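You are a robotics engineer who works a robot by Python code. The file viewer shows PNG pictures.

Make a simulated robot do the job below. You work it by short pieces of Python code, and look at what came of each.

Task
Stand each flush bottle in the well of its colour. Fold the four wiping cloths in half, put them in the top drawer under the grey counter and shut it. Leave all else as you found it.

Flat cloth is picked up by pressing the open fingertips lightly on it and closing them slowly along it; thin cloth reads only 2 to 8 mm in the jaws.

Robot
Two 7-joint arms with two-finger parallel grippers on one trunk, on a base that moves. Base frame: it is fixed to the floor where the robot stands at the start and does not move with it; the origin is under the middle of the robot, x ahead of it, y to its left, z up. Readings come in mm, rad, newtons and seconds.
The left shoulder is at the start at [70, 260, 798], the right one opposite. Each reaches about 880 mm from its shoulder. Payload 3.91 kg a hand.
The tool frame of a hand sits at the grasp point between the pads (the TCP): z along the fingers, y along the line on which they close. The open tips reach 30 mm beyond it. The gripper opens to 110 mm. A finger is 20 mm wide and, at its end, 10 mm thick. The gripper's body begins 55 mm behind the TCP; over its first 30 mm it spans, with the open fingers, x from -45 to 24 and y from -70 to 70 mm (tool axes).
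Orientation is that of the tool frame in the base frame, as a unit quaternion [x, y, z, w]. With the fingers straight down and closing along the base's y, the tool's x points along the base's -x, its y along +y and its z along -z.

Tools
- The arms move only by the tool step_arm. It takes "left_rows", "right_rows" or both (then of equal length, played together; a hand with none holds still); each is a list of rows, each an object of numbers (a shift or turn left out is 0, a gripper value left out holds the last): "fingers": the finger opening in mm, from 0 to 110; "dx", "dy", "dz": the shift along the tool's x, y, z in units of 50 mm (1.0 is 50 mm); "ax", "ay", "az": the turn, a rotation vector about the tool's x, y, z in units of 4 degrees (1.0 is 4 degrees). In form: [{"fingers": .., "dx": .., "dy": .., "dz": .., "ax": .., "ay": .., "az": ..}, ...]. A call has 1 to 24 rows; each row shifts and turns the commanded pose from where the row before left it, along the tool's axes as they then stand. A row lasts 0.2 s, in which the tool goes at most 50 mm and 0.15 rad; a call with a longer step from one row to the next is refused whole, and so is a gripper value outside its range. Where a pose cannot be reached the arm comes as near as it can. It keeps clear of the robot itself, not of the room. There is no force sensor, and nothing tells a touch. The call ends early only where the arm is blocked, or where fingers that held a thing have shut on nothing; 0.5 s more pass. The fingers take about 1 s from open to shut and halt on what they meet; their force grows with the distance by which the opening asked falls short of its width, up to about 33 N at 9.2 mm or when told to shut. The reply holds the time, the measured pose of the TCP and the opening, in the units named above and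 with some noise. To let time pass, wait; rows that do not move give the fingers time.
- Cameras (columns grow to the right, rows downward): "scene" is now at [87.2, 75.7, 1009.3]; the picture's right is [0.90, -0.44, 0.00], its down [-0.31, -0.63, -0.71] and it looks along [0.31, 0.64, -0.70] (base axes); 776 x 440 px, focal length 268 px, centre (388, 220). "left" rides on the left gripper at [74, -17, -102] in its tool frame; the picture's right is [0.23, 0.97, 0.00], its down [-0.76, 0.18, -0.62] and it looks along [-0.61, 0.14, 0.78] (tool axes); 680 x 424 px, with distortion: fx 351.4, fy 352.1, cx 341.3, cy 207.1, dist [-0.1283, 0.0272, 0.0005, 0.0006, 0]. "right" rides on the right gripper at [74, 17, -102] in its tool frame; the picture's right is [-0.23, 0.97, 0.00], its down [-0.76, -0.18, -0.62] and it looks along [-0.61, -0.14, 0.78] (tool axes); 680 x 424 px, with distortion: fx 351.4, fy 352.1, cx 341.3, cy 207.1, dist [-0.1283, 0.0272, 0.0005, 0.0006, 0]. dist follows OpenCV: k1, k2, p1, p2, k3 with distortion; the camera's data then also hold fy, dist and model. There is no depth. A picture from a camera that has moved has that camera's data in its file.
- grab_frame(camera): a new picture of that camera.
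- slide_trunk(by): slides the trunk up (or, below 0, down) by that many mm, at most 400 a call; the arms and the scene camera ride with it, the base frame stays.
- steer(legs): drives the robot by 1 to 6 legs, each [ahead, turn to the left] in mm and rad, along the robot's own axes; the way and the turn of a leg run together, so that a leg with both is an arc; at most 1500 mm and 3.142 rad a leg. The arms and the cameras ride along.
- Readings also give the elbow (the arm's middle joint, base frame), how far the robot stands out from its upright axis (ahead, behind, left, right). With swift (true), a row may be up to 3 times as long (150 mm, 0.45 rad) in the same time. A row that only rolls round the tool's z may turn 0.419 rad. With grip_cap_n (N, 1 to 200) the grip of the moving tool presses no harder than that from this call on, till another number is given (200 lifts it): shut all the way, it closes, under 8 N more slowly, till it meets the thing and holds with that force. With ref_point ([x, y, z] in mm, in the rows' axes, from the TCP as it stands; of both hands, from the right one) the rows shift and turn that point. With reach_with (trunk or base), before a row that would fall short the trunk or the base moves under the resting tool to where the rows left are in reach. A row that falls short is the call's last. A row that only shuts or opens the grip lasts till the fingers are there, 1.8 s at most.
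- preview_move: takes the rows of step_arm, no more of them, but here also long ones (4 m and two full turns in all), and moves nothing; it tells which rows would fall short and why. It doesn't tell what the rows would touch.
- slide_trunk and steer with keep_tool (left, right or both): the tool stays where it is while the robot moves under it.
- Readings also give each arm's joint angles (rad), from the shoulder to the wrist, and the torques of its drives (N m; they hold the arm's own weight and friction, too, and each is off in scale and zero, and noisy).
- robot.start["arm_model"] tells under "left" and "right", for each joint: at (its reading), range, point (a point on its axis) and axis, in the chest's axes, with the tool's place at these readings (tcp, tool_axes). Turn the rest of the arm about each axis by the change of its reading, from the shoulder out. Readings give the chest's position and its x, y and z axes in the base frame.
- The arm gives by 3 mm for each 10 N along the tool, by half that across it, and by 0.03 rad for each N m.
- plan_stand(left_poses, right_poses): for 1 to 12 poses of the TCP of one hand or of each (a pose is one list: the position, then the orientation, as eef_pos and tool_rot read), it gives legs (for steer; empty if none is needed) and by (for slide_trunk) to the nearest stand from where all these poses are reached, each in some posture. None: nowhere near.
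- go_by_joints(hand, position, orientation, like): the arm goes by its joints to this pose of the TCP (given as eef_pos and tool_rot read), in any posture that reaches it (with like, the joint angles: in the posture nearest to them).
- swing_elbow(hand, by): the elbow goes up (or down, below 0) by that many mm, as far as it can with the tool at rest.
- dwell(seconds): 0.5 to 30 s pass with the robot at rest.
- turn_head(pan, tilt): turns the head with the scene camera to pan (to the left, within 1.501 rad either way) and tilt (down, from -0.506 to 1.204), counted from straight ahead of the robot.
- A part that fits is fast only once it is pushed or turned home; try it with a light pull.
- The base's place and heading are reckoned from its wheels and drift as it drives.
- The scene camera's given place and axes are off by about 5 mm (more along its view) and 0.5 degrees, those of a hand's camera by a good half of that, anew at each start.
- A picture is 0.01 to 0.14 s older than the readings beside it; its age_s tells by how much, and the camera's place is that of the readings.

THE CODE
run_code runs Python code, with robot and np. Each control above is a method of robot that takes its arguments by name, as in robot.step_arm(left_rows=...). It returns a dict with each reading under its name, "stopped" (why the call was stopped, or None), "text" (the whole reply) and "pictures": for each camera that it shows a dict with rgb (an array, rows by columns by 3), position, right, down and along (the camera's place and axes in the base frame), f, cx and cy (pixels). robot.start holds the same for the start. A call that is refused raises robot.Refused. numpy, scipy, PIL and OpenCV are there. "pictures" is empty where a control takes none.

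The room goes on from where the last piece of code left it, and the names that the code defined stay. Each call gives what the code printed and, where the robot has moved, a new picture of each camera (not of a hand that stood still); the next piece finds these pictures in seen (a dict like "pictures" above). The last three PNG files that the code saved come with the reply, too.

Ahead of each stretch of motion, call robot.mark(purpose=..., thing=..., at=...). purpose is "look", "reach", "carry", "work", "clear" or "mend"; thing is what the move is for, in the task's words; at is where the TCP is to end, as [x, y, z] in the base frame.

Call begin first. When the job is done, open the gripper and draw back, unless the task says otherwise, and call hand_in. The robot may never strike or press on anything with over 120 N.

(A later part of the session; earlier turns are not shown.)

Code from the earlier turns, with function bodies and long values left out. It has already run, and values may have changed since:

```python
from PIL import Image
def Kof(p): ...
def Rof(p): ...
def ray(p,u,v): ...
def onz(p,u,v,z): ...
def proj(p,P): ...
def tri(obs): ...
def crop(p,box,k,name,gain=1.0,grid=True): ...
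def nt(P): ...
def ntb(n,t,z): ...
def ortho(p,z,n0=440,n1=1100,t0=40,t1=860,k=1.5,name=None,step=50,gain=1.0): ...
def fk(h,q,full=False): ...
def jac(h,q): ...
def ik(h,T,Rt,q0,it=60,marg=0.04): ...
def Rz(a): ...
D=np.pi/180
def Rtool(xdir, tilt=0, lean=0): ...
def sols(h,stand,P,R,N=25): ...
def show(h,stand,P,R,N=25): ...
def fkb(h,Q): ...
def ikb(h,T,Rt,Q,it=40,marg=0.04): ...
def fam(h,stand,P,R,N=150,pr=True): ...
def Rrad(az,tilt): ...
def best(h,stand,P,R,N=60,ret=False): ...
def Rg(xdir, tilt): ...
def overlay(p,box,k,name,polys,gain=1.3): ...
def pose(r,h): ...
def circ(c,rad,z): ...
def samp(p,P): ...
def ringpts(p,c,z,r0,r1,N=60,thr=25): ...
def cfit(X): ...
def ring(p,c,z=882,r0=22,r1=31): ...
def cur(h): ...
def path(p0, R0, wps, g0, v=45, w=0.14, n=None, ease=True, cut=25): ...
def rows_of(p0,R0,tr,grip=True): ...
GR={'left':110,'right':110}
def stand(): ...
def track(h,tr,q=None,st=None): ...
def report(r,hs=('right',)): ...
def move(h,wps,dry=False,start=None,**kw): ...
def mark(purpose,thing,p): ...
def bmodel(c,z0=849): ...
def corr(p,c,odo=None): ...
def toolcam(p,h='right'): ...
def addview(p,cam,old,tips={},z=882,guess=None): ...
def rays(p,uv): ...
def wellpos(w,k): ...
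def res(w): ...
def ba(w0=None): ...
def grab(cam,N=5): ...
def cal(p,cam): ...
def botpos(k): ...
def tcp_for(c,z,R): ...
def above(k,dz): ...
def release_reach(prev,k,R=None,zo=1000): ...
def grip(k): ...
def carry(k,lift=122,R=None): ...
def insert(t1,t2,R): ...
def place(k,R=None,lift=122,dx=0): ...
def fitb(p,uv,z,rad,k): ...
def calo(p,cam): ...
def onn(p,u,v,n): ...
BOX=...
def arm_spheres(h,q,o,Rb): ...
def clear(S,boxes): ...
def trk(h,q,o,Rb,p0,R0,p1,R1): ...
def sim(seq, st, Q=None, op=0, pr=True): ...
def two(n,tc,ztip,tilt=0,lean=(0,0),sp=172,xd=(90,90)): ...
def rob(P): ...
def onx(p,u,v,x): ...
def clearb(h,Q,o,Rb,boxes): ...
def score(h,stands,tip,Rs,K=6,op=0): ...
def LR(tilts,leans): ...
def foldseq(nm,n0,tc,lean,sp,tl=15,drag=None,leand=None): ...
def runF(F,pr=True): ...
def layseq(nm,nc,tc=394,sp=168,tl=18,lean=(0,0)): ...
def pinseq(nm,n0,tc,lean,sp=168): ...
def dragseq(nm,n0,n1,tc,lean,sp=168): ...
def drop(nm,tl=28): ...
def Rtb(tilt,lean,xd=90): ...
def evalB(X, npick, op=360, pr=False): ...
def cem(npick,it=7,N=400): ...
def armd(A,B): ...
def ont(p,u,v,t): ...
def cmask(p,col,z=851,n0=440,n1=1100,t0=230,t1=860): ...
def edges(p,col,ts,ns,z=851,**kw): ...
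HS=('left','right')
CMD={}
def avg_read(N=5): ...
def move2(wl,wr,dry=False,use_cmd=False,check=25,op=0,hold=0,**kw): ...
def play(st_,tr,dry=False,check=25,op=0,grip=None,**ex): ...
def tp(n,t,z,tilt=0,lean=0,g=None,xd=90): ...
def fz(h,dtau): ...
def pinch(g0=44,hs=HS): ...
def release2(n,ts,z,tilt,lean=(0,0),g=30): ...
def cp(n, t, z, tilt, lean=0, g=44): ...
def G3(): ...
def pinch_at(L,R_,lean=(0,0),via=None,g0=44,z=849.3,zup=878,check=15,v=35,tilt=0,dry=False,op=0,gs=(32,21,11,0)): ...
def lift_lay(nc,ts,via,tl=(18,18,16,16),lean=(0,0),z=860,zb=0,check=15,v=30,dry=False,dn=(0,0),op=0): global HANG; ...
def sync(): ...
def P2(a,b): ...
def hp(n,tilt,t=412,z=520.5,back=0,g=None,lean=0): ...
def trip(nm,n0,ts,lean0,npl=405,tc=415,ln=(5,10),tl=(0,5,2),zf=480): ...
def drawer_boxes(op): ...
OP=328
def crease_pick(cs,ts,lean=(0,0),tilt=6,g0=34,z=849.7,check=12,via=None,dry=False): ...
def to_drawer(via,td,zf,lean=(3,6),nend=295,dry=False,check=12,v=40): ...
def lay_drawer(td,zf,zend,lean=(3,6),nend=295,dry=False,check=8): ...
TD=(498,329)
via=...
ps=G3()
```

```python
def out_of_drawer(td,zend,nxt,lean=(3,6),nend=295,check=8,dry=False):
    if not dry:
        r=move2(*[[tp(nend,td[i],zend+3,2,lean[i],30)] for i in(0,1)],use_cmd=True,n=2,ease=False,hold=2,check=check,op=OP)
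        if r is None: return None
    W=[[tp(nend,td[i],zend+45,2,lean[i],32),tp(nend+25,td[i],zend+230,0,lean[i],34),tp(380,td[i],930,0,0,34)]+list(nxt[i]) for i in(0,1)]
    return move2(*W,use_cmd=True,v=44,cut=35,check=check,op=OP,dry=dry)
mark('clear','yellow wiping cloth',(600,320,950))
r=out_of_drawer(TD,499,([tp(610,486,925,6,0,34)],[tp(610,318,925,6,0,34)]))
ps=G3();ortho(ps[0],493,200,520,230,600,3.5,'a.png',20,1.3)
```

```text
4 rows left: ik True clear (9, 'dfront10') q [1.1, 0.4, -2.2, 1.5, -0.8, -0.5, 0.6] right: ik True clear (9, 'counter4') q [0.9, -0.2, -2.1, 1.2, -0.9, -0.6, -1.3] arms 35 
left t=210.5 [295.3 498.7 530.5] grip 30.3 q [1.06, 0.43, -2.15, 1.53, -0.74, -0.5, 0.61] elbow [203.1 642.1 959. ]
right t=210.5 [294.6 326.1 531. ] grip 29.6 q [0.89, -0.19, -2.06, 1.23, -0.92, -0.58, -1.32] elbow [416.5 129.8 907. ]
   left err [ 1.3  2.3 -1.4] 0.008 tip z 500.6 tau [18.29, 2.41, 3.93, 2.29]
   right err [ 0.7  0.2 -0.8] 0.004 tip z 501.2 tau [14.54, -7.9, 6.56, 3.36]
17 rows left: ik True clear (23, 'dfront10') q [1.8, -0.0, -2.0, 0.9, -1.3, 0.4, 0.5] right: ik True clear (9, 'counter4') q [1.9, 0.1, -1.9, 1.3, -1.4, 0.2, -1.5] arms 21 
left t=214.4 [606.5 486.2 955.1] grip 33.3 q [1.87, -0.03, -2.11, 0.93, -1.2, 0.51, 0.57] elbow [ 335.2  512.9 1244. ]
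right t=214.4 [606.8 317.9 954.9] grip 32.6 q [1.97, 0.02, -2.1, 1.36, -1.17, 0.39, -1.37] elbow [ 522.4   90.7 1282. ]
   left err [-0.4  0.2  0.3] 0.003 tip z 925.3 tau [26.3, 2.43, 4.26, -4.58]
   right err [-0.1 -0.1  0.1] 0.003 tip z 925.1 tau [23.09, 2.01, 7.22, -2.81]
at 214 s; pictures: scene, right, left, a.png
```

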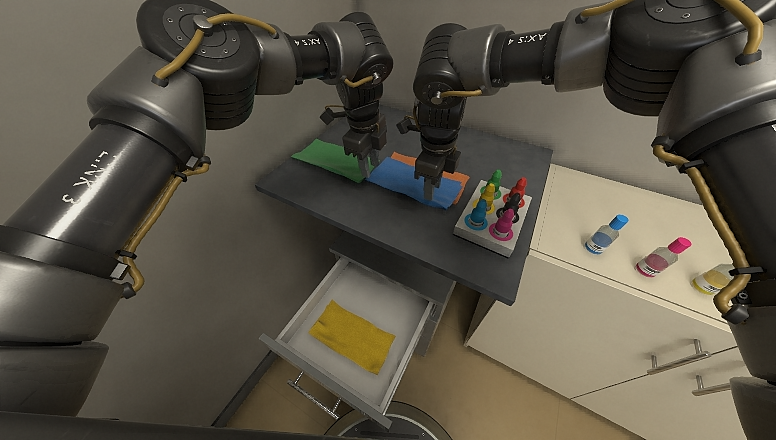

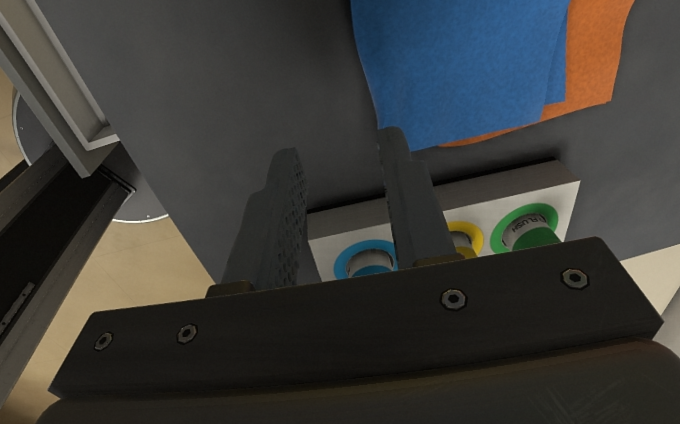

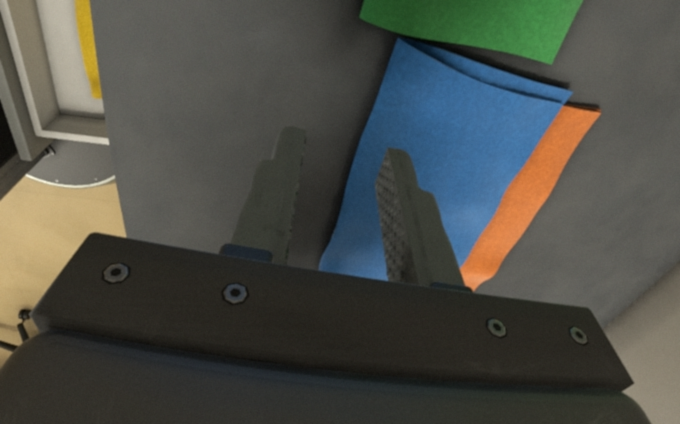

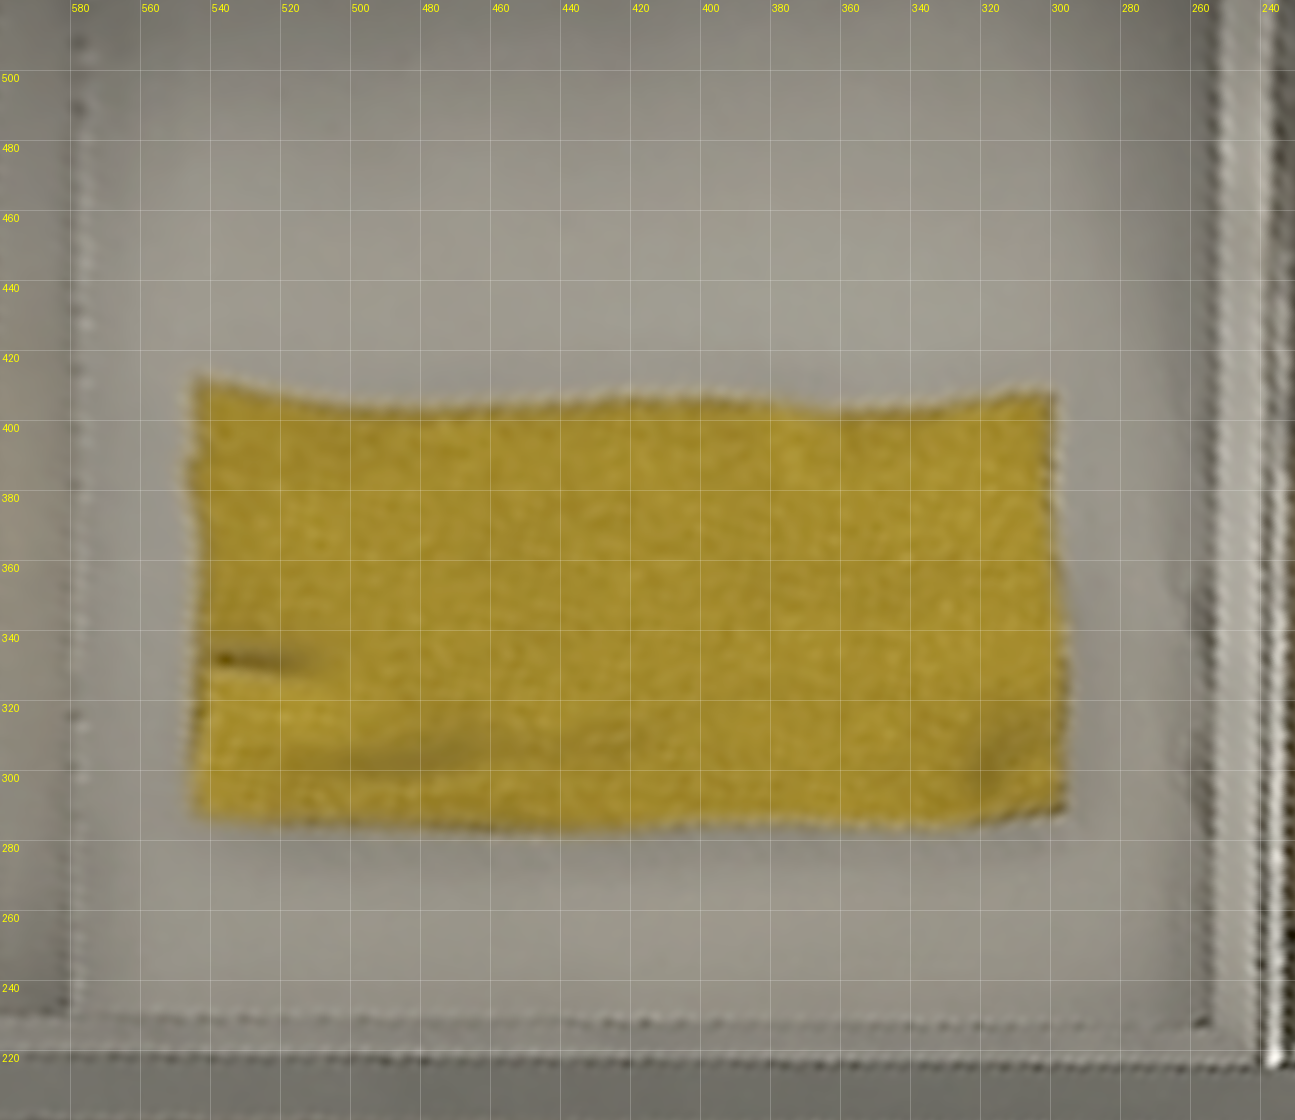

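```python
sync()
for p in ps: print(edges(p,'blue',(290,318,350,450,486,515),(660,720),z=856))
o,Rb=stand();stn=(o[0],o[1],np.degrees(np.arctan2(Rb[1,0],Rb[0,0])),o[2])
def trip2(nm,n0,ts,lean0,td=TD,ln=(3,6),zf=495,tilt=3):
    f=lambda n,t,z,ti,le:P2(tp(n,t[0],z,ti,le[0]),tp(n,t[1],z,ti,le[1]))
    return [(nm+' over',*f(n0,ts,876,tilt,lean0)),(nm+' pinch',*f(n0+11,ts,852,tilt,lean0)),(nm+' lift',*f(n0+30,ts,985,18,lean0)),(nm+' out',*f(380,td,985,0,ln)),(nm+' down',*f(385,td,zf+230,6,ln)),(nm+' plant',*f(433,td,zf+128,12,ln)),(nm+' lay',*f(295,td,zf+10,2,ln))]
Q=sim(trip2('b',644,(486,318),(0,0)),stn,op=OP)
```

```text
({'t290': (642, 756), 't318': (632, 754), 't350': (630, 652), 't450': (638, 758), 't486': (640, 760), 't515': (638, 764)}, {'n660': (280, 522), 'n720': (278, 526)})
({'t290': None, 't318': None, 't350': (634, 690), 't450': (636, 762), 't486': (638, 764), 't515': (640, 768)}, {'n660': (328, 528), 'n720': (404, 524)})
({'t290': (646, 758), 't318': (634, 754), 't350': (630, 720), 't450': None, 't486': None, 't515': None}, {'n660': (270, 362), 'n720': (270, 350)})
b over         l BAD [1.7,-0.3,-2.5,0.5,-1.0,0.9,0.5]      106 counter16   | r ok  [1.9,-0.0,-2.2,1.2,-1.1,0.5,-1.5]      52 bottles12   | arms -2
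b pinch        l BAD [1.5,-0.4,-2.5,0.1,-1.3,1.0,0.3]       81 counter16   | r ok  [1.8,-0.0,-2.2,1.1,-1.1,0.5,-1.5]      52 bottles12   | arms -16
b lift         l BAD [1.7,-0.4,-2.4,0.1,-1.3,0.9,0.2]      109 counter16   | r ok  [2.1,-0.0,-2.2,1.3,-1.2,0.3,-1.5]      53 bottles10   | arms -10
b out          l BAD [1.6,-0.4,-2.5,0.1,-1.4,1.0,0.1]      130 counter10   | r ok  [2.1,-0.0,-1.7,2.0,-1.2,0.3,-0.7]     112 bottles10   | arms -44
b down         l BAD [1.2,-0.4,-2.5,0.1,-1.4,0.7,0.1]      -56 counter9    | r ok  [1.6,-0.2,-2.1,1.8,-1.0,-0.3,-0.7]     26 counter20   | arms -53
b plant        l BAD [1.1,-0.4,-2.2,0.1,-1.3,0.2,0.1]      -71 counter8    | r ok  [1.4,-0.2,-2.3,1.5,-0.9,-0.4,-0.9]     18 counter21   | arms -37
b lay          l BAD [0.8,-0.4,-2.5,0.1,-1.1,0.6,0.4]      -70 counter7    | r ok  [1.1,-0.3,-2.4,1.3,-0.8,-0.4,-1.0]      9 dfront10    | arms -60
at 214 s; pictures: none, as the robot has not moved
```

```python
mark('reach','blue wiping cloth',(642,322,880))
r=robot.steer(legs=[[80,0]],keep_tool='both');report(r,HS);sync();o,Rb=stand();print(o)
ps=G3()
for p in ps: print(edges(p,'blue',(290,322,350,450,488,515),(660,720),z=856))
def crease_pick(cs,ts,lean=(0,0),tilt=3,g0=28,z=850,check=12,via=None,dry=False,gap=6):
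    W={};tr={}
    for i,h in enumerate(HS):
        zz=z+9*abs(np.sin(lean[i]*D));c=cs[i]+g0/2-gap
        W[h]=list(via[i] if via else [])+[tp(c,ts[i],zz+30,tilt,lean[i],g0),tp(c,ts[i],zz+14,tilt,lean[i],g0)]
        p,R,_=tp(c,ts[i],zz,tilt,lean[i]);y=R[:,1]*np.sign(R[0,1])
        tr[h]=[(p+[0,0,6],R,g0),(p,R,g0)]
        gs=list(np.arange(g0-4,9,-4.0))+[0];sh=[0.3]+[(g0-max(g,6))/2 for g in gs]
        for k,g in enumerate(gs+[0]): tr[h].append((p+y*sh[k],R,g))
        tr[h]+=tr[h][-1:]
    r=move2(W['left'],W['right'],use_cmd=True,v=30,cut=10,check=check,op=OP,dry=dry)
    if r is None: return None
    return play({h:CMD[h] for h in HS},tr,check=check,op=OP,grip_cap_n=200)
crease_pick((638,633),(489,322),dry=True)
```

```text
left t=216.7 [604.7 485.2 955.5] grip 33.3 q [1.9, 0.15, -1.92, 1.44, -1.24, 0.28, 0.87] elbow [ 373.7  605.3 1260. ]
right t=216.7 [604.1 317.2 955.4] grip 32.6 q [2.0, 0.11, -1.98, 1.74, -1.2, 0.27, -1.09] elbow [ 602.5   91.6 1295. ]
[ 105.1  161.5 1147.3]
({'t290': (636, 756), 't322': (632, 750), 't350': (630, 652), 't450': (634, 756), 't488': (638, 760), 't515': (638, 764)}, {'n660': (278, 524), 'n720': (276, 526)})
({'t290': None, 't322': None, 't350': (632, 688), 't450': (636, 760), 't488': (638, 764), 't515': (640, 766)}, {'n660': (328, 528), 'n720': (402, 524)})
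({'t290': (640, 758), 't322': (632, 754), 't350': (630, 714), 't450': None, 't488': None, 't515': None}, {'n660': (270, 360), 'n720': (270, 348)})
4 rows left: ik True clear (94, 'counter10') q [1.8, 0.0, -2.0, 1.1, -1.2, 0.4, 0.7] right: ik True clear (56, 'bottles12') q [1.9, 0.1, -2.1, 1.6, -1.1, 0.3, -1.3] arms 28
at 217 s; pictures: scene
```

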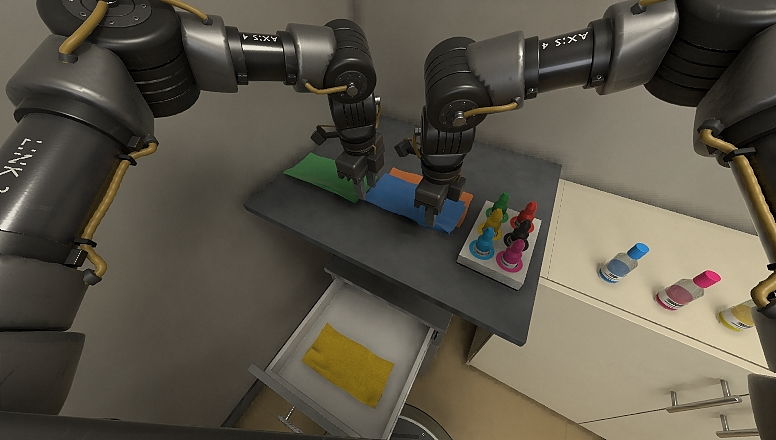

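```python
r=crease_pick((638,632.5),(489,322))
```

```text
4 rows left: ik True clear (94, 'counter10') q [1.8, 0.0, -2.0, 1.1, -1.2, 0.4, 0.7] right: ik True clear (56, 'bottles12') q [1.9, 0.1, -2.1, 1.6, -1.1, 0.3, -1.2] arms 27 
left t=218.3 [644.7 489.4 893.3] grip 27.4 q [1.78, 0.0, -2.03, 1.1, -1.2, 0.36, 0.69] elbow [ 407.2  562.4 1211. ]
right t=218.3 [639.5 322.2 893.7] grip 27.8 q [1.87, 0.11, -2.06, 1.57, -1.13, 0.25, -1.25] elbow [ 616.9   99.2 1246. ]
   left err [ 0.3  0.4 -0.7] 0.005 tip z 863.3 tau [26.34, 2.26, 5.0, -3.45]
   right err [ 0.5  0.2 -0.3] 0.003 tip z 863.7 tau [22.2, 0.11, 7.97, -2.03]
9 rows left: ik True clear (80, 'counter16') q [1.7, -0.0, -2.1, 1.0, -1.2, 0.4, 0.7] right: ik True clear (56, 'bottles12') q [1.8, 0.1, -2.1, 1.5, -1.1, 0.2, -1.3] arms 27 
left t=221.5 [652.7 489.  883.2] grip 4.1 q [1.75, -0.04, -2.06, 1.02, -1.2, 0.38, 0.65] elbow [ 413.8  548.4 1201. ]
right t=221.5 [646.2 322.8 883.7] grip 3.0 q [1.85, 0.11, -2.07, 1.53, -1.12, 0.25, -1.29] elbow [ 618.5  100.8 1236. ]
   left err [-2.7 -0.   2.7] 0.005 tip z 853.2 tau [23.98, 1.5, 3.95, -4.46]
   right err [-3.7  0.8  3.2] 0.004 tip z 853.7 tau [20.71, 1.55, 5.18, -2.18]
at 222 s; pictures: scene, right, left
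```

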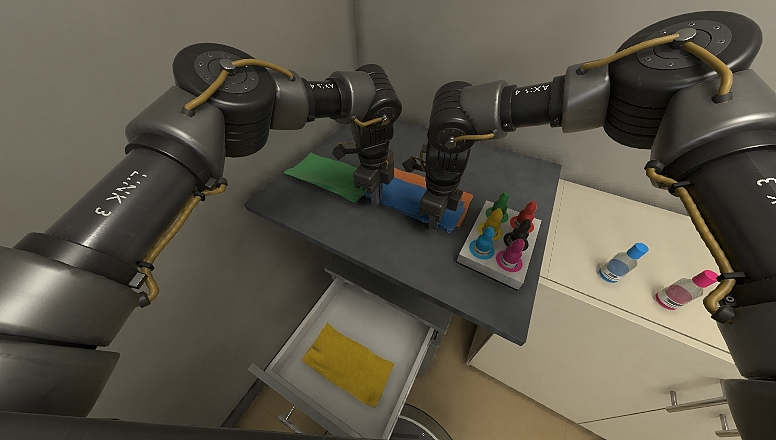

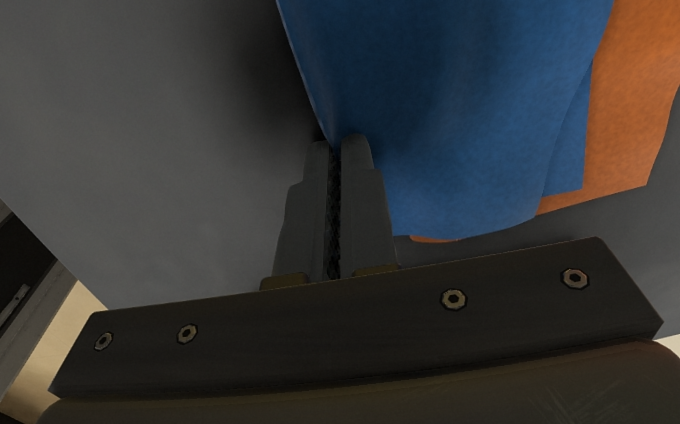

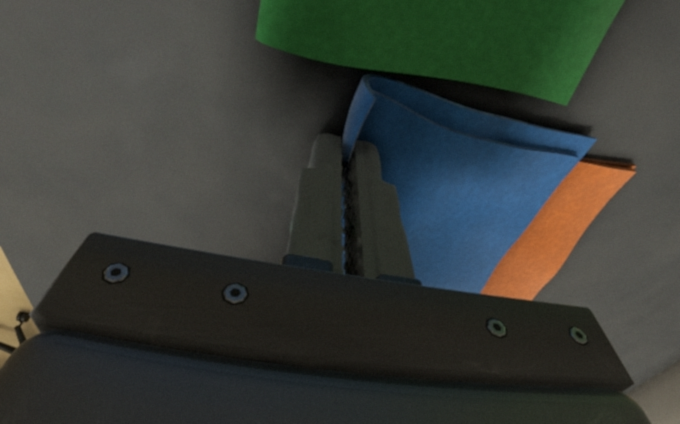

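```python
import inspect
print(CMD, GR, stand(), OP)
```

```text
{'left': (array([655.4, 489. , 880.5]), array([[ 0. ,  1. ,  0.1],
       [ 1. , -0. ,  0. ],
       [ 0. ,  0.1, -1. ]])), 'right': (array([649.9, 322. , 880.5]), array([[ 0. ,  1. ,  0.1],
       [ 1. , -0. ,  0. ],
       [ 0. ,  0.1, -1. ]]))} {'left': 0, 'right': 0} (array([ 103.1,  161.2, 1147.3]), array([[ 0.9, -0.4, -0. ],
       [ 0.4,  0.9, -0. ],
       [ 0. , -0. ,  1. ]])) 328
at 222 s; pictures: none, as the robot has not moved
```

```python
ps=G3()
Image.fromarray(ps[0]['rgb']).resize((1552,880),Image.LANCZOS).save('s.png')
Image.fromarray(np.hstack([ps[1]['rgb'],ps[2]['rgb']])).save('h.png')
ortho(ps[0],851,440,1080,200,860,1.4,'o.png')
print(BOX)
```

```text
{'lwall': ((-2000, 806, 0), (2000, 900, 3000)), 'bwall': ((1066, -2000, 0), (1200, 900, 3000)), 'counter': ((473, 75, 812), (1066, 800, 850)), 'rack': ((572, 108, 850), (755, 240, 885)), 'bottles': ((587, 124, 850), (738, 220, 956)), 'unit': ((519, 205, 0), (1066, 618, 601)), 'white': ((660, -750, 0), (1066, 62, 800)), 'inks': ((720, -400, 800), (830, -40, 930)), 'table': ((-1400, 85, 0), (-365, 815, 770)), 'box': ((-800, 85, 770), (-340, 600, 930)), 'lid': ((-750, 500, 770), (-350, 575, 1200)), 'flap': ((-400, 505, 900), (-312, 560, 1100))}
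at 222 s; pictures: s.png, h.png, o.png
```

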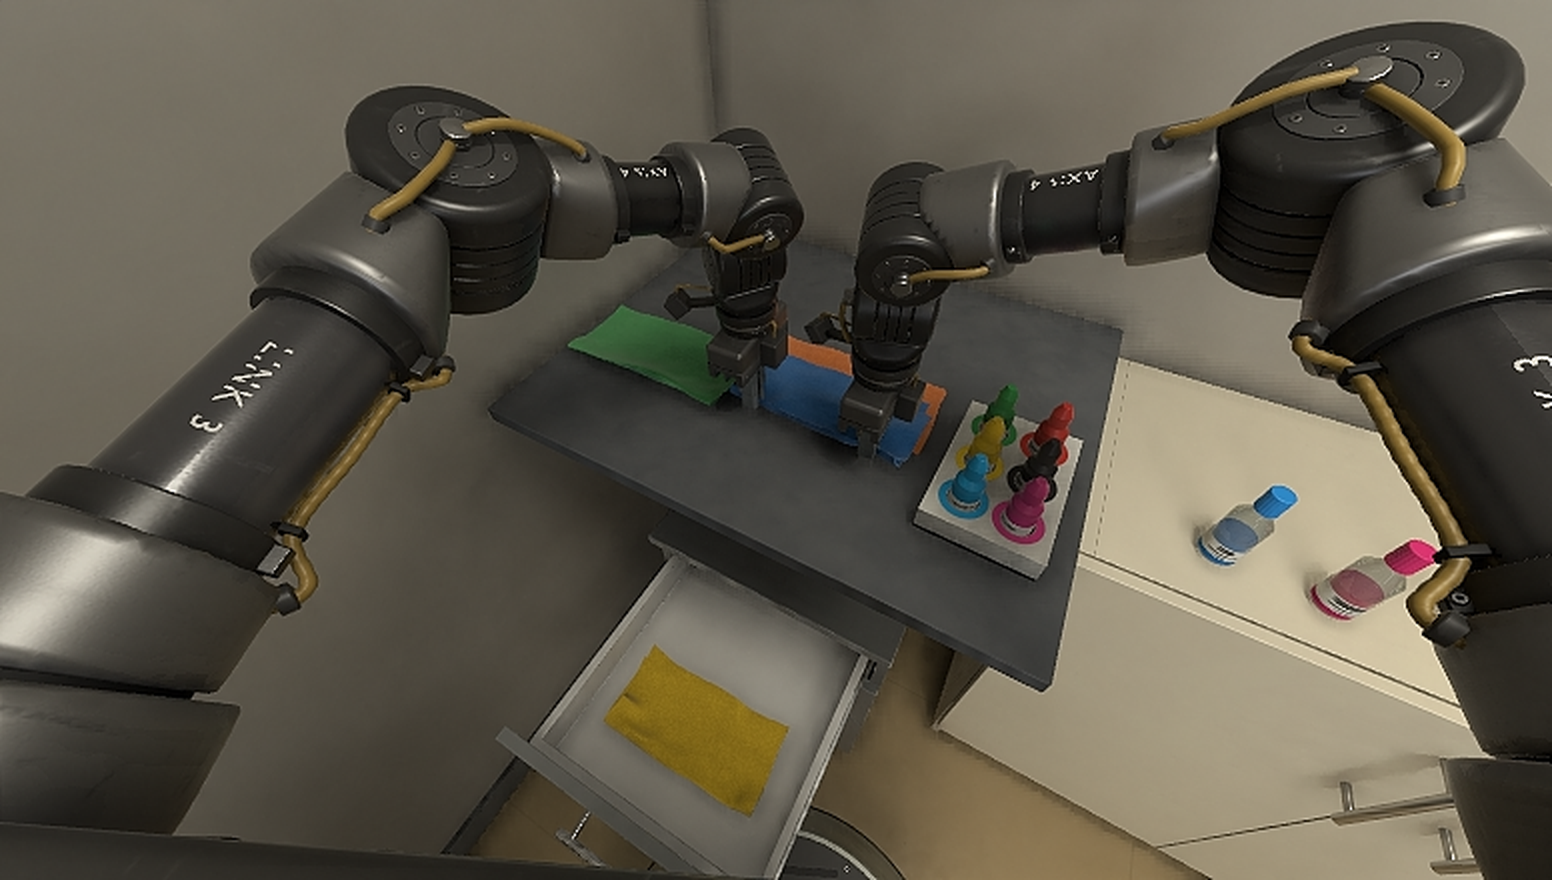

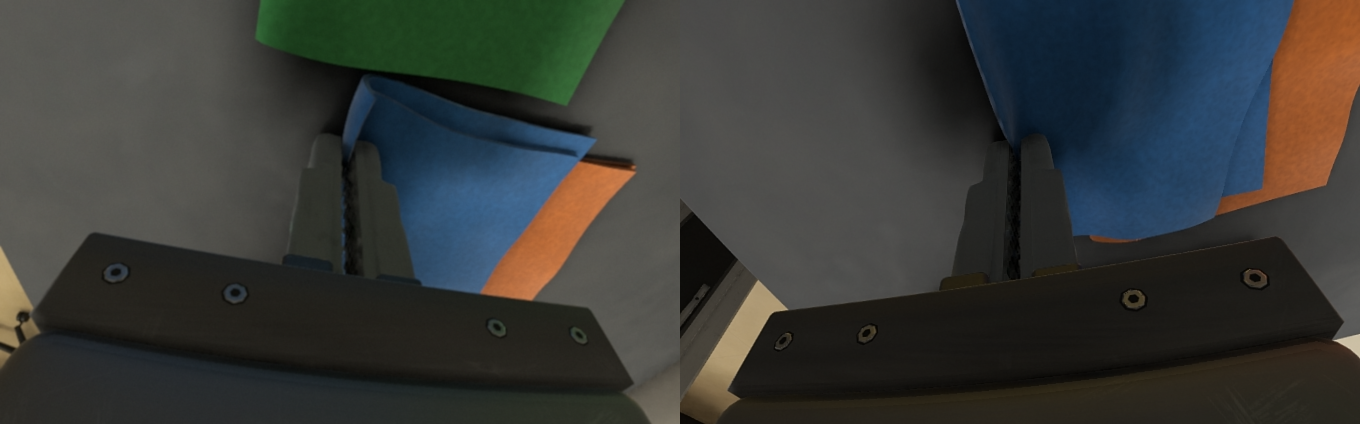

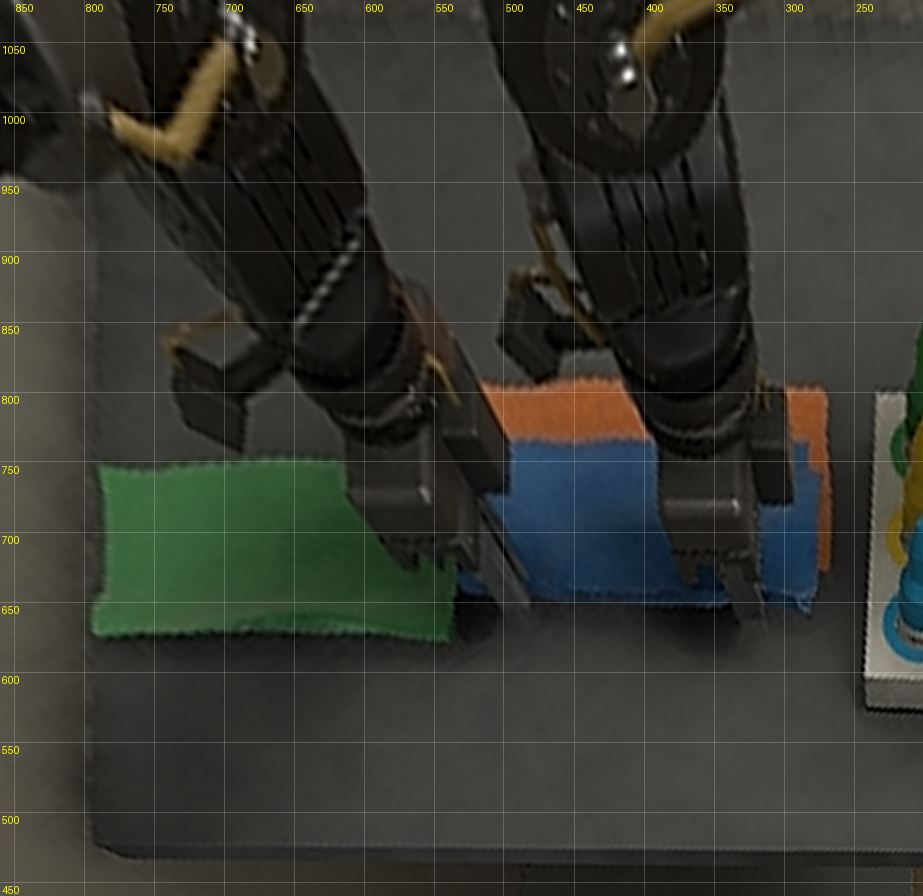

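```python
wl=[tp(662,489,895,7),tp(672,489,945,12),tp(668,489,990,15)]
wr=[tp(657,322,895,7),tp(669,322,945,12),tp(668,322,990,15)]
move2(wl,wr,use_cmd=True,v=28,cut=20,check=12,op=OP,dry=True)
mark('carry','blue wiping cloth',(668,405,1020))
r=move2(wl,wr,use_cmd=True,v=28,cut=20,check=12,op=OP)
ps=G3()
Image.fromarray(ps[0]['rgb']).resize((1552,880),Image.LANCZOS).save('s.png')
```

```text
6 rows left: ik True clear (93, 'counter10') q [2.0, 0.1, -1.9, 1.3, -1.2, 0.3, 0.8] right: ik True clear (56, 'bottles14') q [2.1, 0.1, -2.0, 1.6, -1.3, 0.3, -1.2] arms 27 
6 rows left: ik True clear (93, 'counter10') q [2.0, 0.1, -1.9, 1.3, -1.2, 0.3, 0.8] right: ik True clear (56, 'bottles14') q [2.1, 0.1, -2.0, 1.6, -1.3, 0.3, -1.2] arms 27 
left t=223.4 [ 660.7  489.5 1018.5] grip 3.7 q [1.98, 0.11, -1.91, 1.27, -1.21, 0.29, 0.78] elbow [ 372.3  586.6 1288. ]
right t=223.4 [ 660.5  322.5 1018.6] grip 3.0 q [2.12, 0.09, -2.02, 1.62, -1.25, 0.28, -1.23] elbow [ 581.9   90.5 1335. ]
   left err [ 0.4  0.5 -0.5] 0.003 tip z 989.5 tau [24.35, 2.79, 5.75, -4.39]
   right err [ 0.3  0.5 -0.4] 0.004 tip z 989.6 tau [20.96, 1.43, 7.2, -3.55]
at 225 s; pictures: scene, right, left, s.png
```

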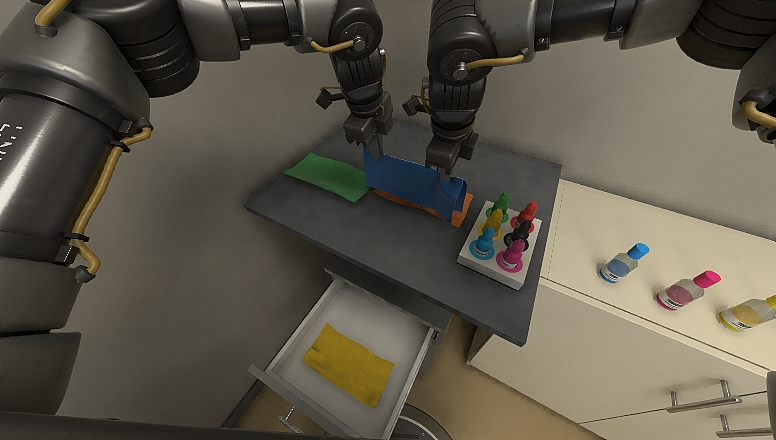

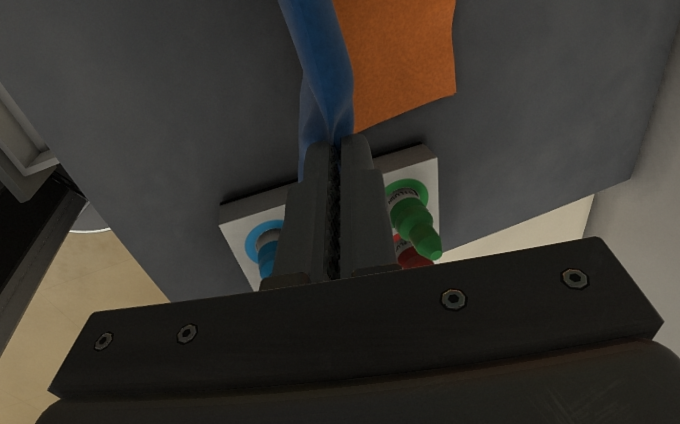

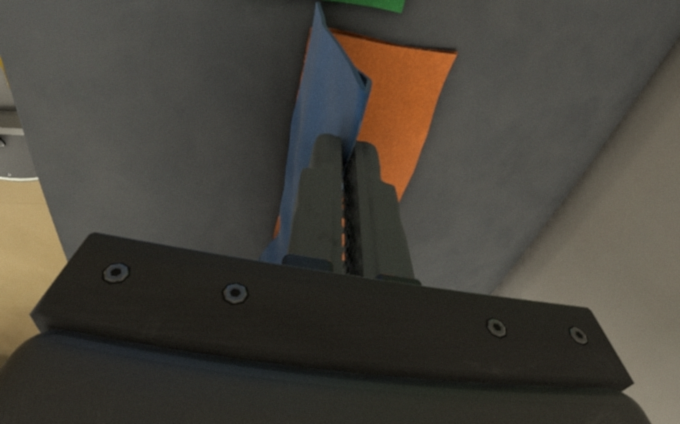

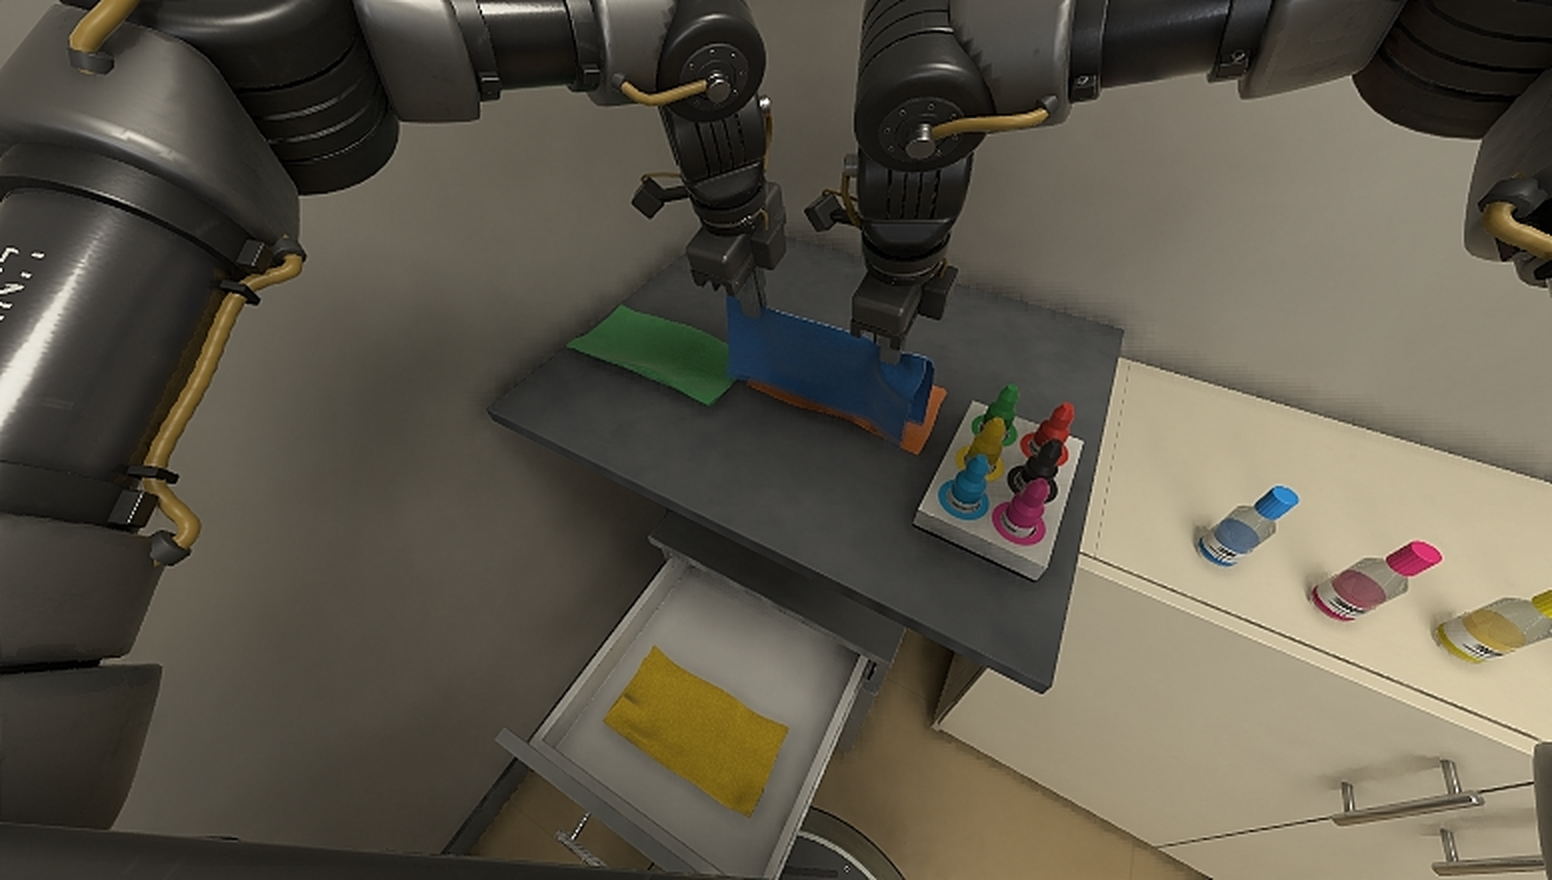

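```python
wl=[tp(455,525,990,2,2)]
wr=[tp(455,358,990,2,4)]
move2(wl,wr,use_cmd=True,v=40,cut=20,check=12,op=OP,dry=True)
s=stand();print(s[0],np.degrees(np.arctan2(s[1][1,0],s[1][0,0])))
f=lambda n,t,z,ti,le:P2(tp(n,t[0],z,ti,le[0]),tp(n,t[1],z,ti,le[1]))
Q=sim([('front',*f(455,(525,358),990,2,(2,4)))],(103.1,161.2,25.2,1147.3),op=OP)
td=(497,330)
Q=sim([('ride',*f(383,(491,324),990,2,(2,4))),('d1',*f(378,td,496+380,0,(3,6))),('d2',*f(385,td,496+230,6,(3,6))),('d3',*f(433,td,496+128,12,(3,6))),('lay',*f(295,td,506,2,(3,6)))],(31,127,25.2,1147.3),Q=Q,op=OP)
```

```text
7 rows left: ik True clear (46, 'lwall4') q [2.1, 0.5, -1.8, 2.0, -1.4, 0.4, 1.1] right: ik True clear (118, 'bottles10') q [2.1, -0.0, -1.7, 2.0, -1.2, 0.4, -0.7] arms 30 
[ 105.8  161.9 1147.5] 25.184338532338035
front          l ok  [2.1,0.5,-1.8,2.0,-1.4,0.4,1.1]        47 lwall4      | r ok  [2.1,-0.0,-1.7,1.9,-1.2,0.4,-0.7]     124 bottles10   | arms 33
ride           l ok  [2.1,0.5,-1.8,2.0,-1.4,0.4,1.1]        82 lwall4      | r ok  [2.1,-0.0,-1.7,1.9,-1.2,0.4,-0.7]     187 bottles14   | arms 33
d1             l ok  [1.9,0.4,-1.9,2.0,-1.3,0.1,1.1]        74 lwall4      | r ok  [1.9,-0.1,-1.8,2.0,-1.1,0.1,-0.7]     108 counter14   | arms 33
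d2             l ok  [1.5,0.4,-2.0,1.9,-1.1,-0.3,1.0]       26 counter14   | r ok  [1.6,-0.2,-2.1,1.8,-1.0,-0.2,-0.7]     26 counter14   | arms 33
d3             l ok  [1.3,0.4,-2.1,1.6,-0.9,-0.4,0.7]       18 counter21   | r ok  [1.4,-0.2,-2.3,1.5,-0.9,-0.4,-1.0]     18 counter21   | arms 32
lay            l ok  [1.1,0.4,-2.2,1.5,-0.7,-0.5,0.7]       10 dfront10    | r ok  [1.1,-0.3,-2.4,1.3,-0.8,-0.4,-1.0]      9 dfront10    | arms 33
at 225 s; pictures: scene
```

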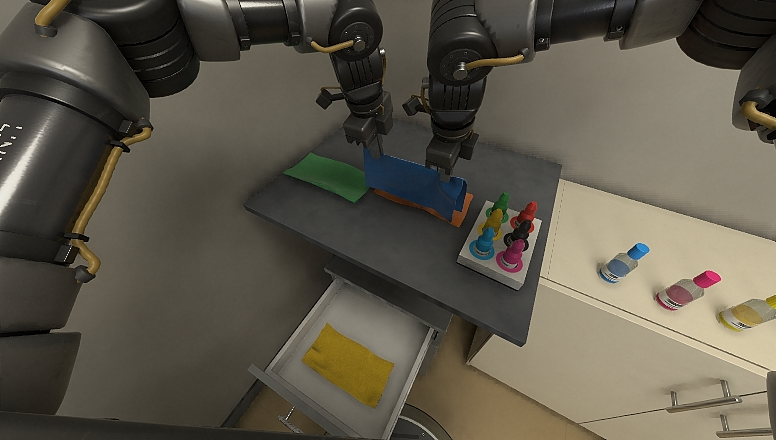

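```python
mark('carry','blue wiping cloth',(383,408,1020))
r=move2(wl,wr,use_cmd=True,v=40,cut=20,check=12,op=OP)
if r is not None:
    r=robot.steer(legs=[[-80,0]]);report(r,HS);sync()
    s=stand();print(s[0],np.degrees(np.arctan2(s[1][1,0],s[1][0,0])))
    ps=G3()
    Image.fromarray(ps[0]['rgb']).resize((1552,880),Image.LANCZOS).save('s.png')
    ortho(ps[0],490,180,560,200,640,2,'o.png')
    print(edges(ps[0],'yellow',[310,350,420,490,535],[300,350,395],z=491))
```

```text
7 rows left: ik True clear (46, 'lwall4') q [2.1, 0.5, -1.8, 2.0, -1.4, 0.4, 1.1] right: ik True clear (118, 'bottles10') q [2.1, -0.0, -1.7, 2.0, -1.2, 0.4, -0.7] arms 30 
left t=227.2 [ 454.2  523.7 1019.3] grip 3.7 q [2.19, 0.43, -1.98, 2.05, -1.21, 0.39, 1.14] elbow [ 270.3  672.2 1344.1]
right t=227.2 [ 454.4  355.8 1019.3] grip 3.0 q [2.15, -0.03, -1.75, 1.96, -1.14, 0.38, -0.66] elbow [ 551.2  129.2 1349. ]
   left err [ 0.2 -0.3 -0.7] 0.004 tip z 989.3 tau [19.36, -0.3, 5.47, -4.09]
   right err [ 0.4 -0.1 -0.6] 0.004 tip z 989.4 tau [16.62, 3.94, 7.5, -3.0]
left t=229.1 [ 383.1  490.1 1018.6] grip 3.7 q [2.19, 0.43, -1.98, 2.05, -1.22, 0.39, 1.14] elbow [ 199.2  637.2 1344. ]
right t=229.1 [ 383.   322.1 1019.1] grip 3.0 q [2.15, -0.03, -1.75, 1.96, -1.14, 0.38, -0.66] elbow [ 479.2   94.6 1349. ]
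[  34.1  128.3 1147.3] 25.14382396980666
({'t310': None, 't350': None, 't420': None, 't490': None, 't535': None}, {'n300': None, 'n350': None, 'n395': None})
at 230 s; pictures: scene, right, left, s.png, o.png
```

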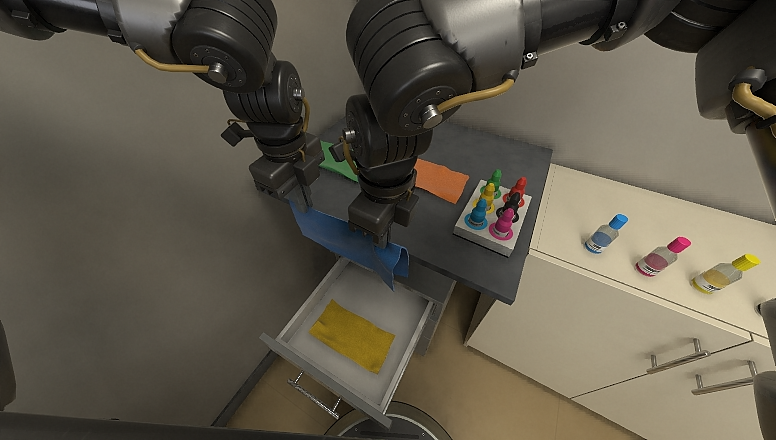

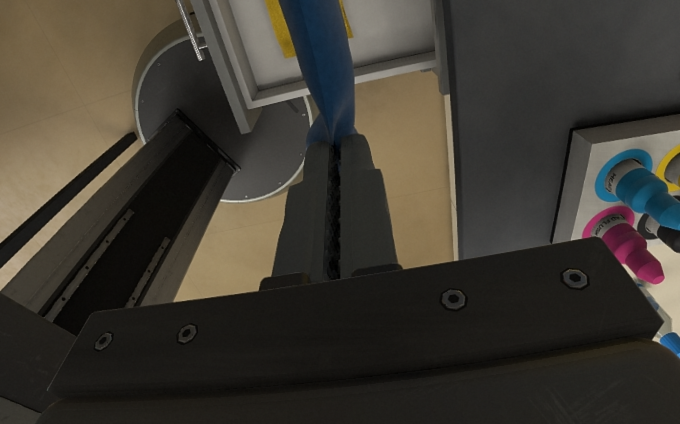

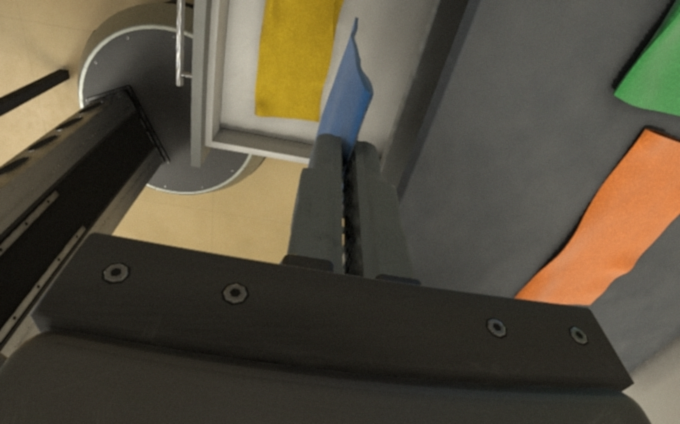

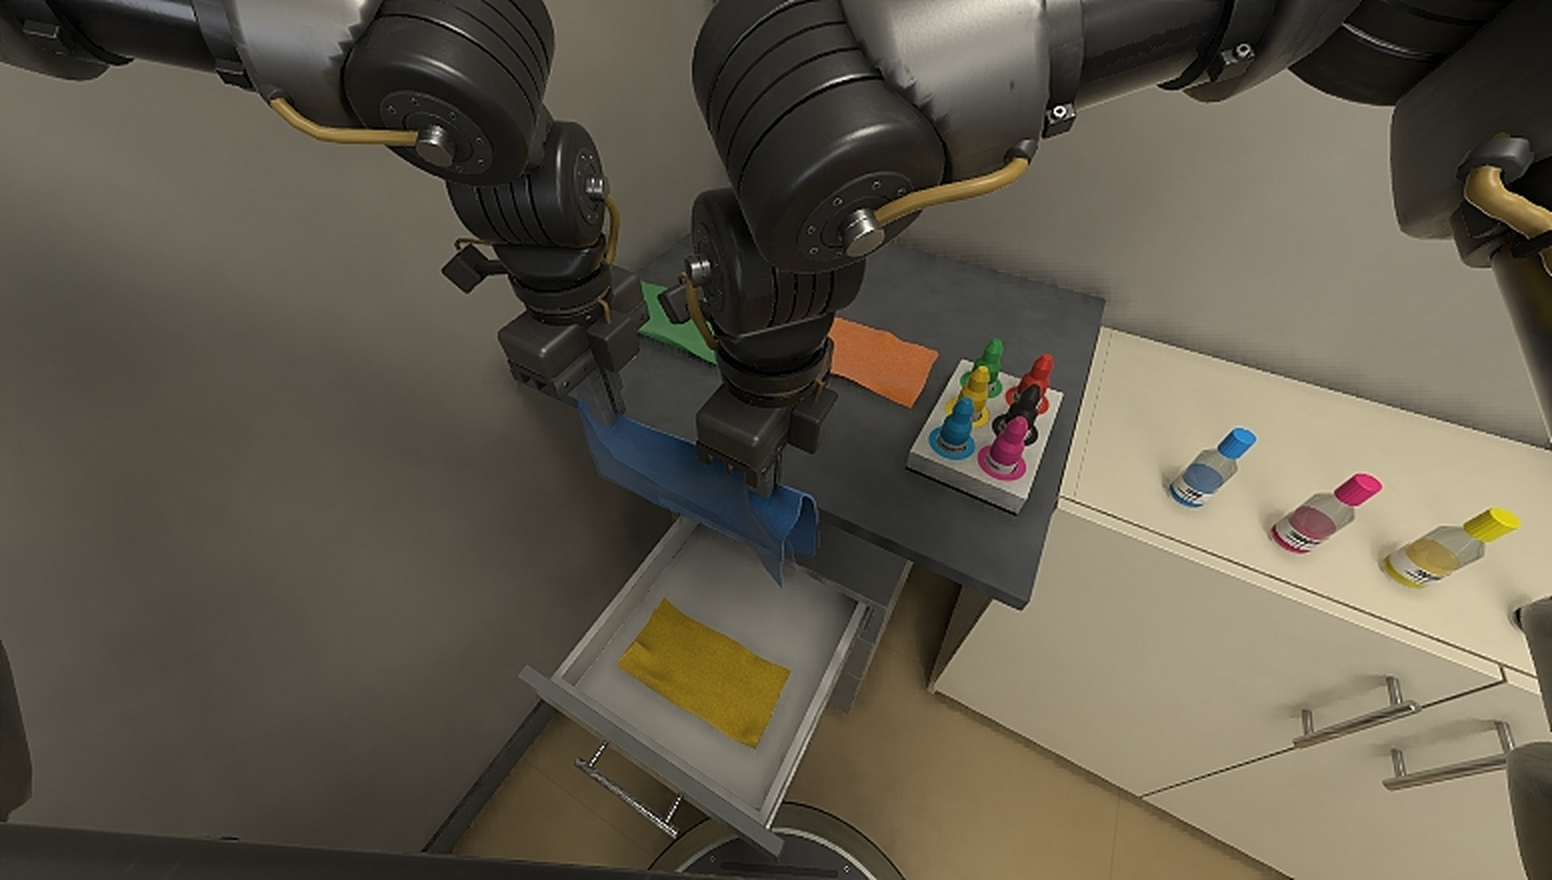

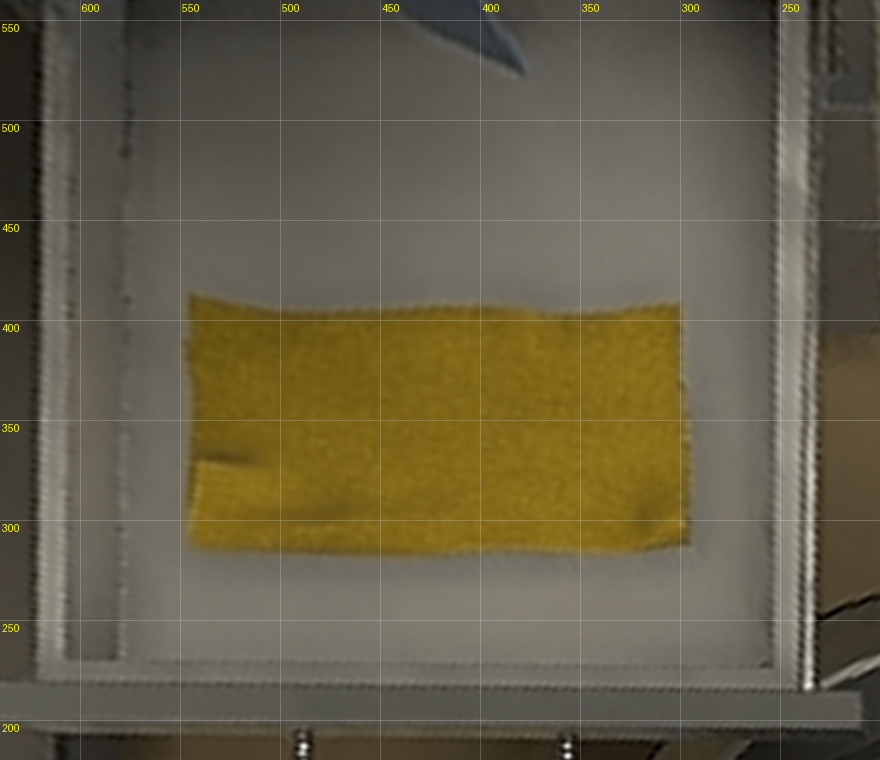

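```python
crop(ps[0],270,180,430,310,'c.png',8) if False else None
im=Image.fromarray(ps[0]['rgb'][180:310,270:430]).resize((1280,1040),Image.BICUBIC)
a=np.array(im)/255.;Image.fromarray((255*a**(1/1.5)).astype(np.uint8)).save('c.png')
def onplane(p,u,v,ax,val):
    A=nt(onz(p,u,v,0));C=nt(p['position']);d=A-C;return C+d*(val-C[ax])/d[ax]
for nm,u,v,ax,val in [('front R',391.5,293.5,1,277),('front R',391.5,293.5,1,287),('back R',408,277,1,277),('back R',408,277,1,287),('crease R',404,248,1,280),('L bottom',301,238,1,530),('L top',289,200,1,530)]:
    print(nm,onplane(ps[0],u,v,ax,val))
```

```text
front R [329.2 277.  939.6]
front R [349.4 287.  893.4]
back R [400.5 277.  882.5]
back R [428.6 287.  830. ]
crease R [ 375.   280.  1010.9]
L bottom [377.5 530.  878.1]
L top [383.8 530.  991.2]
at 230 s; pictures: c.png
```

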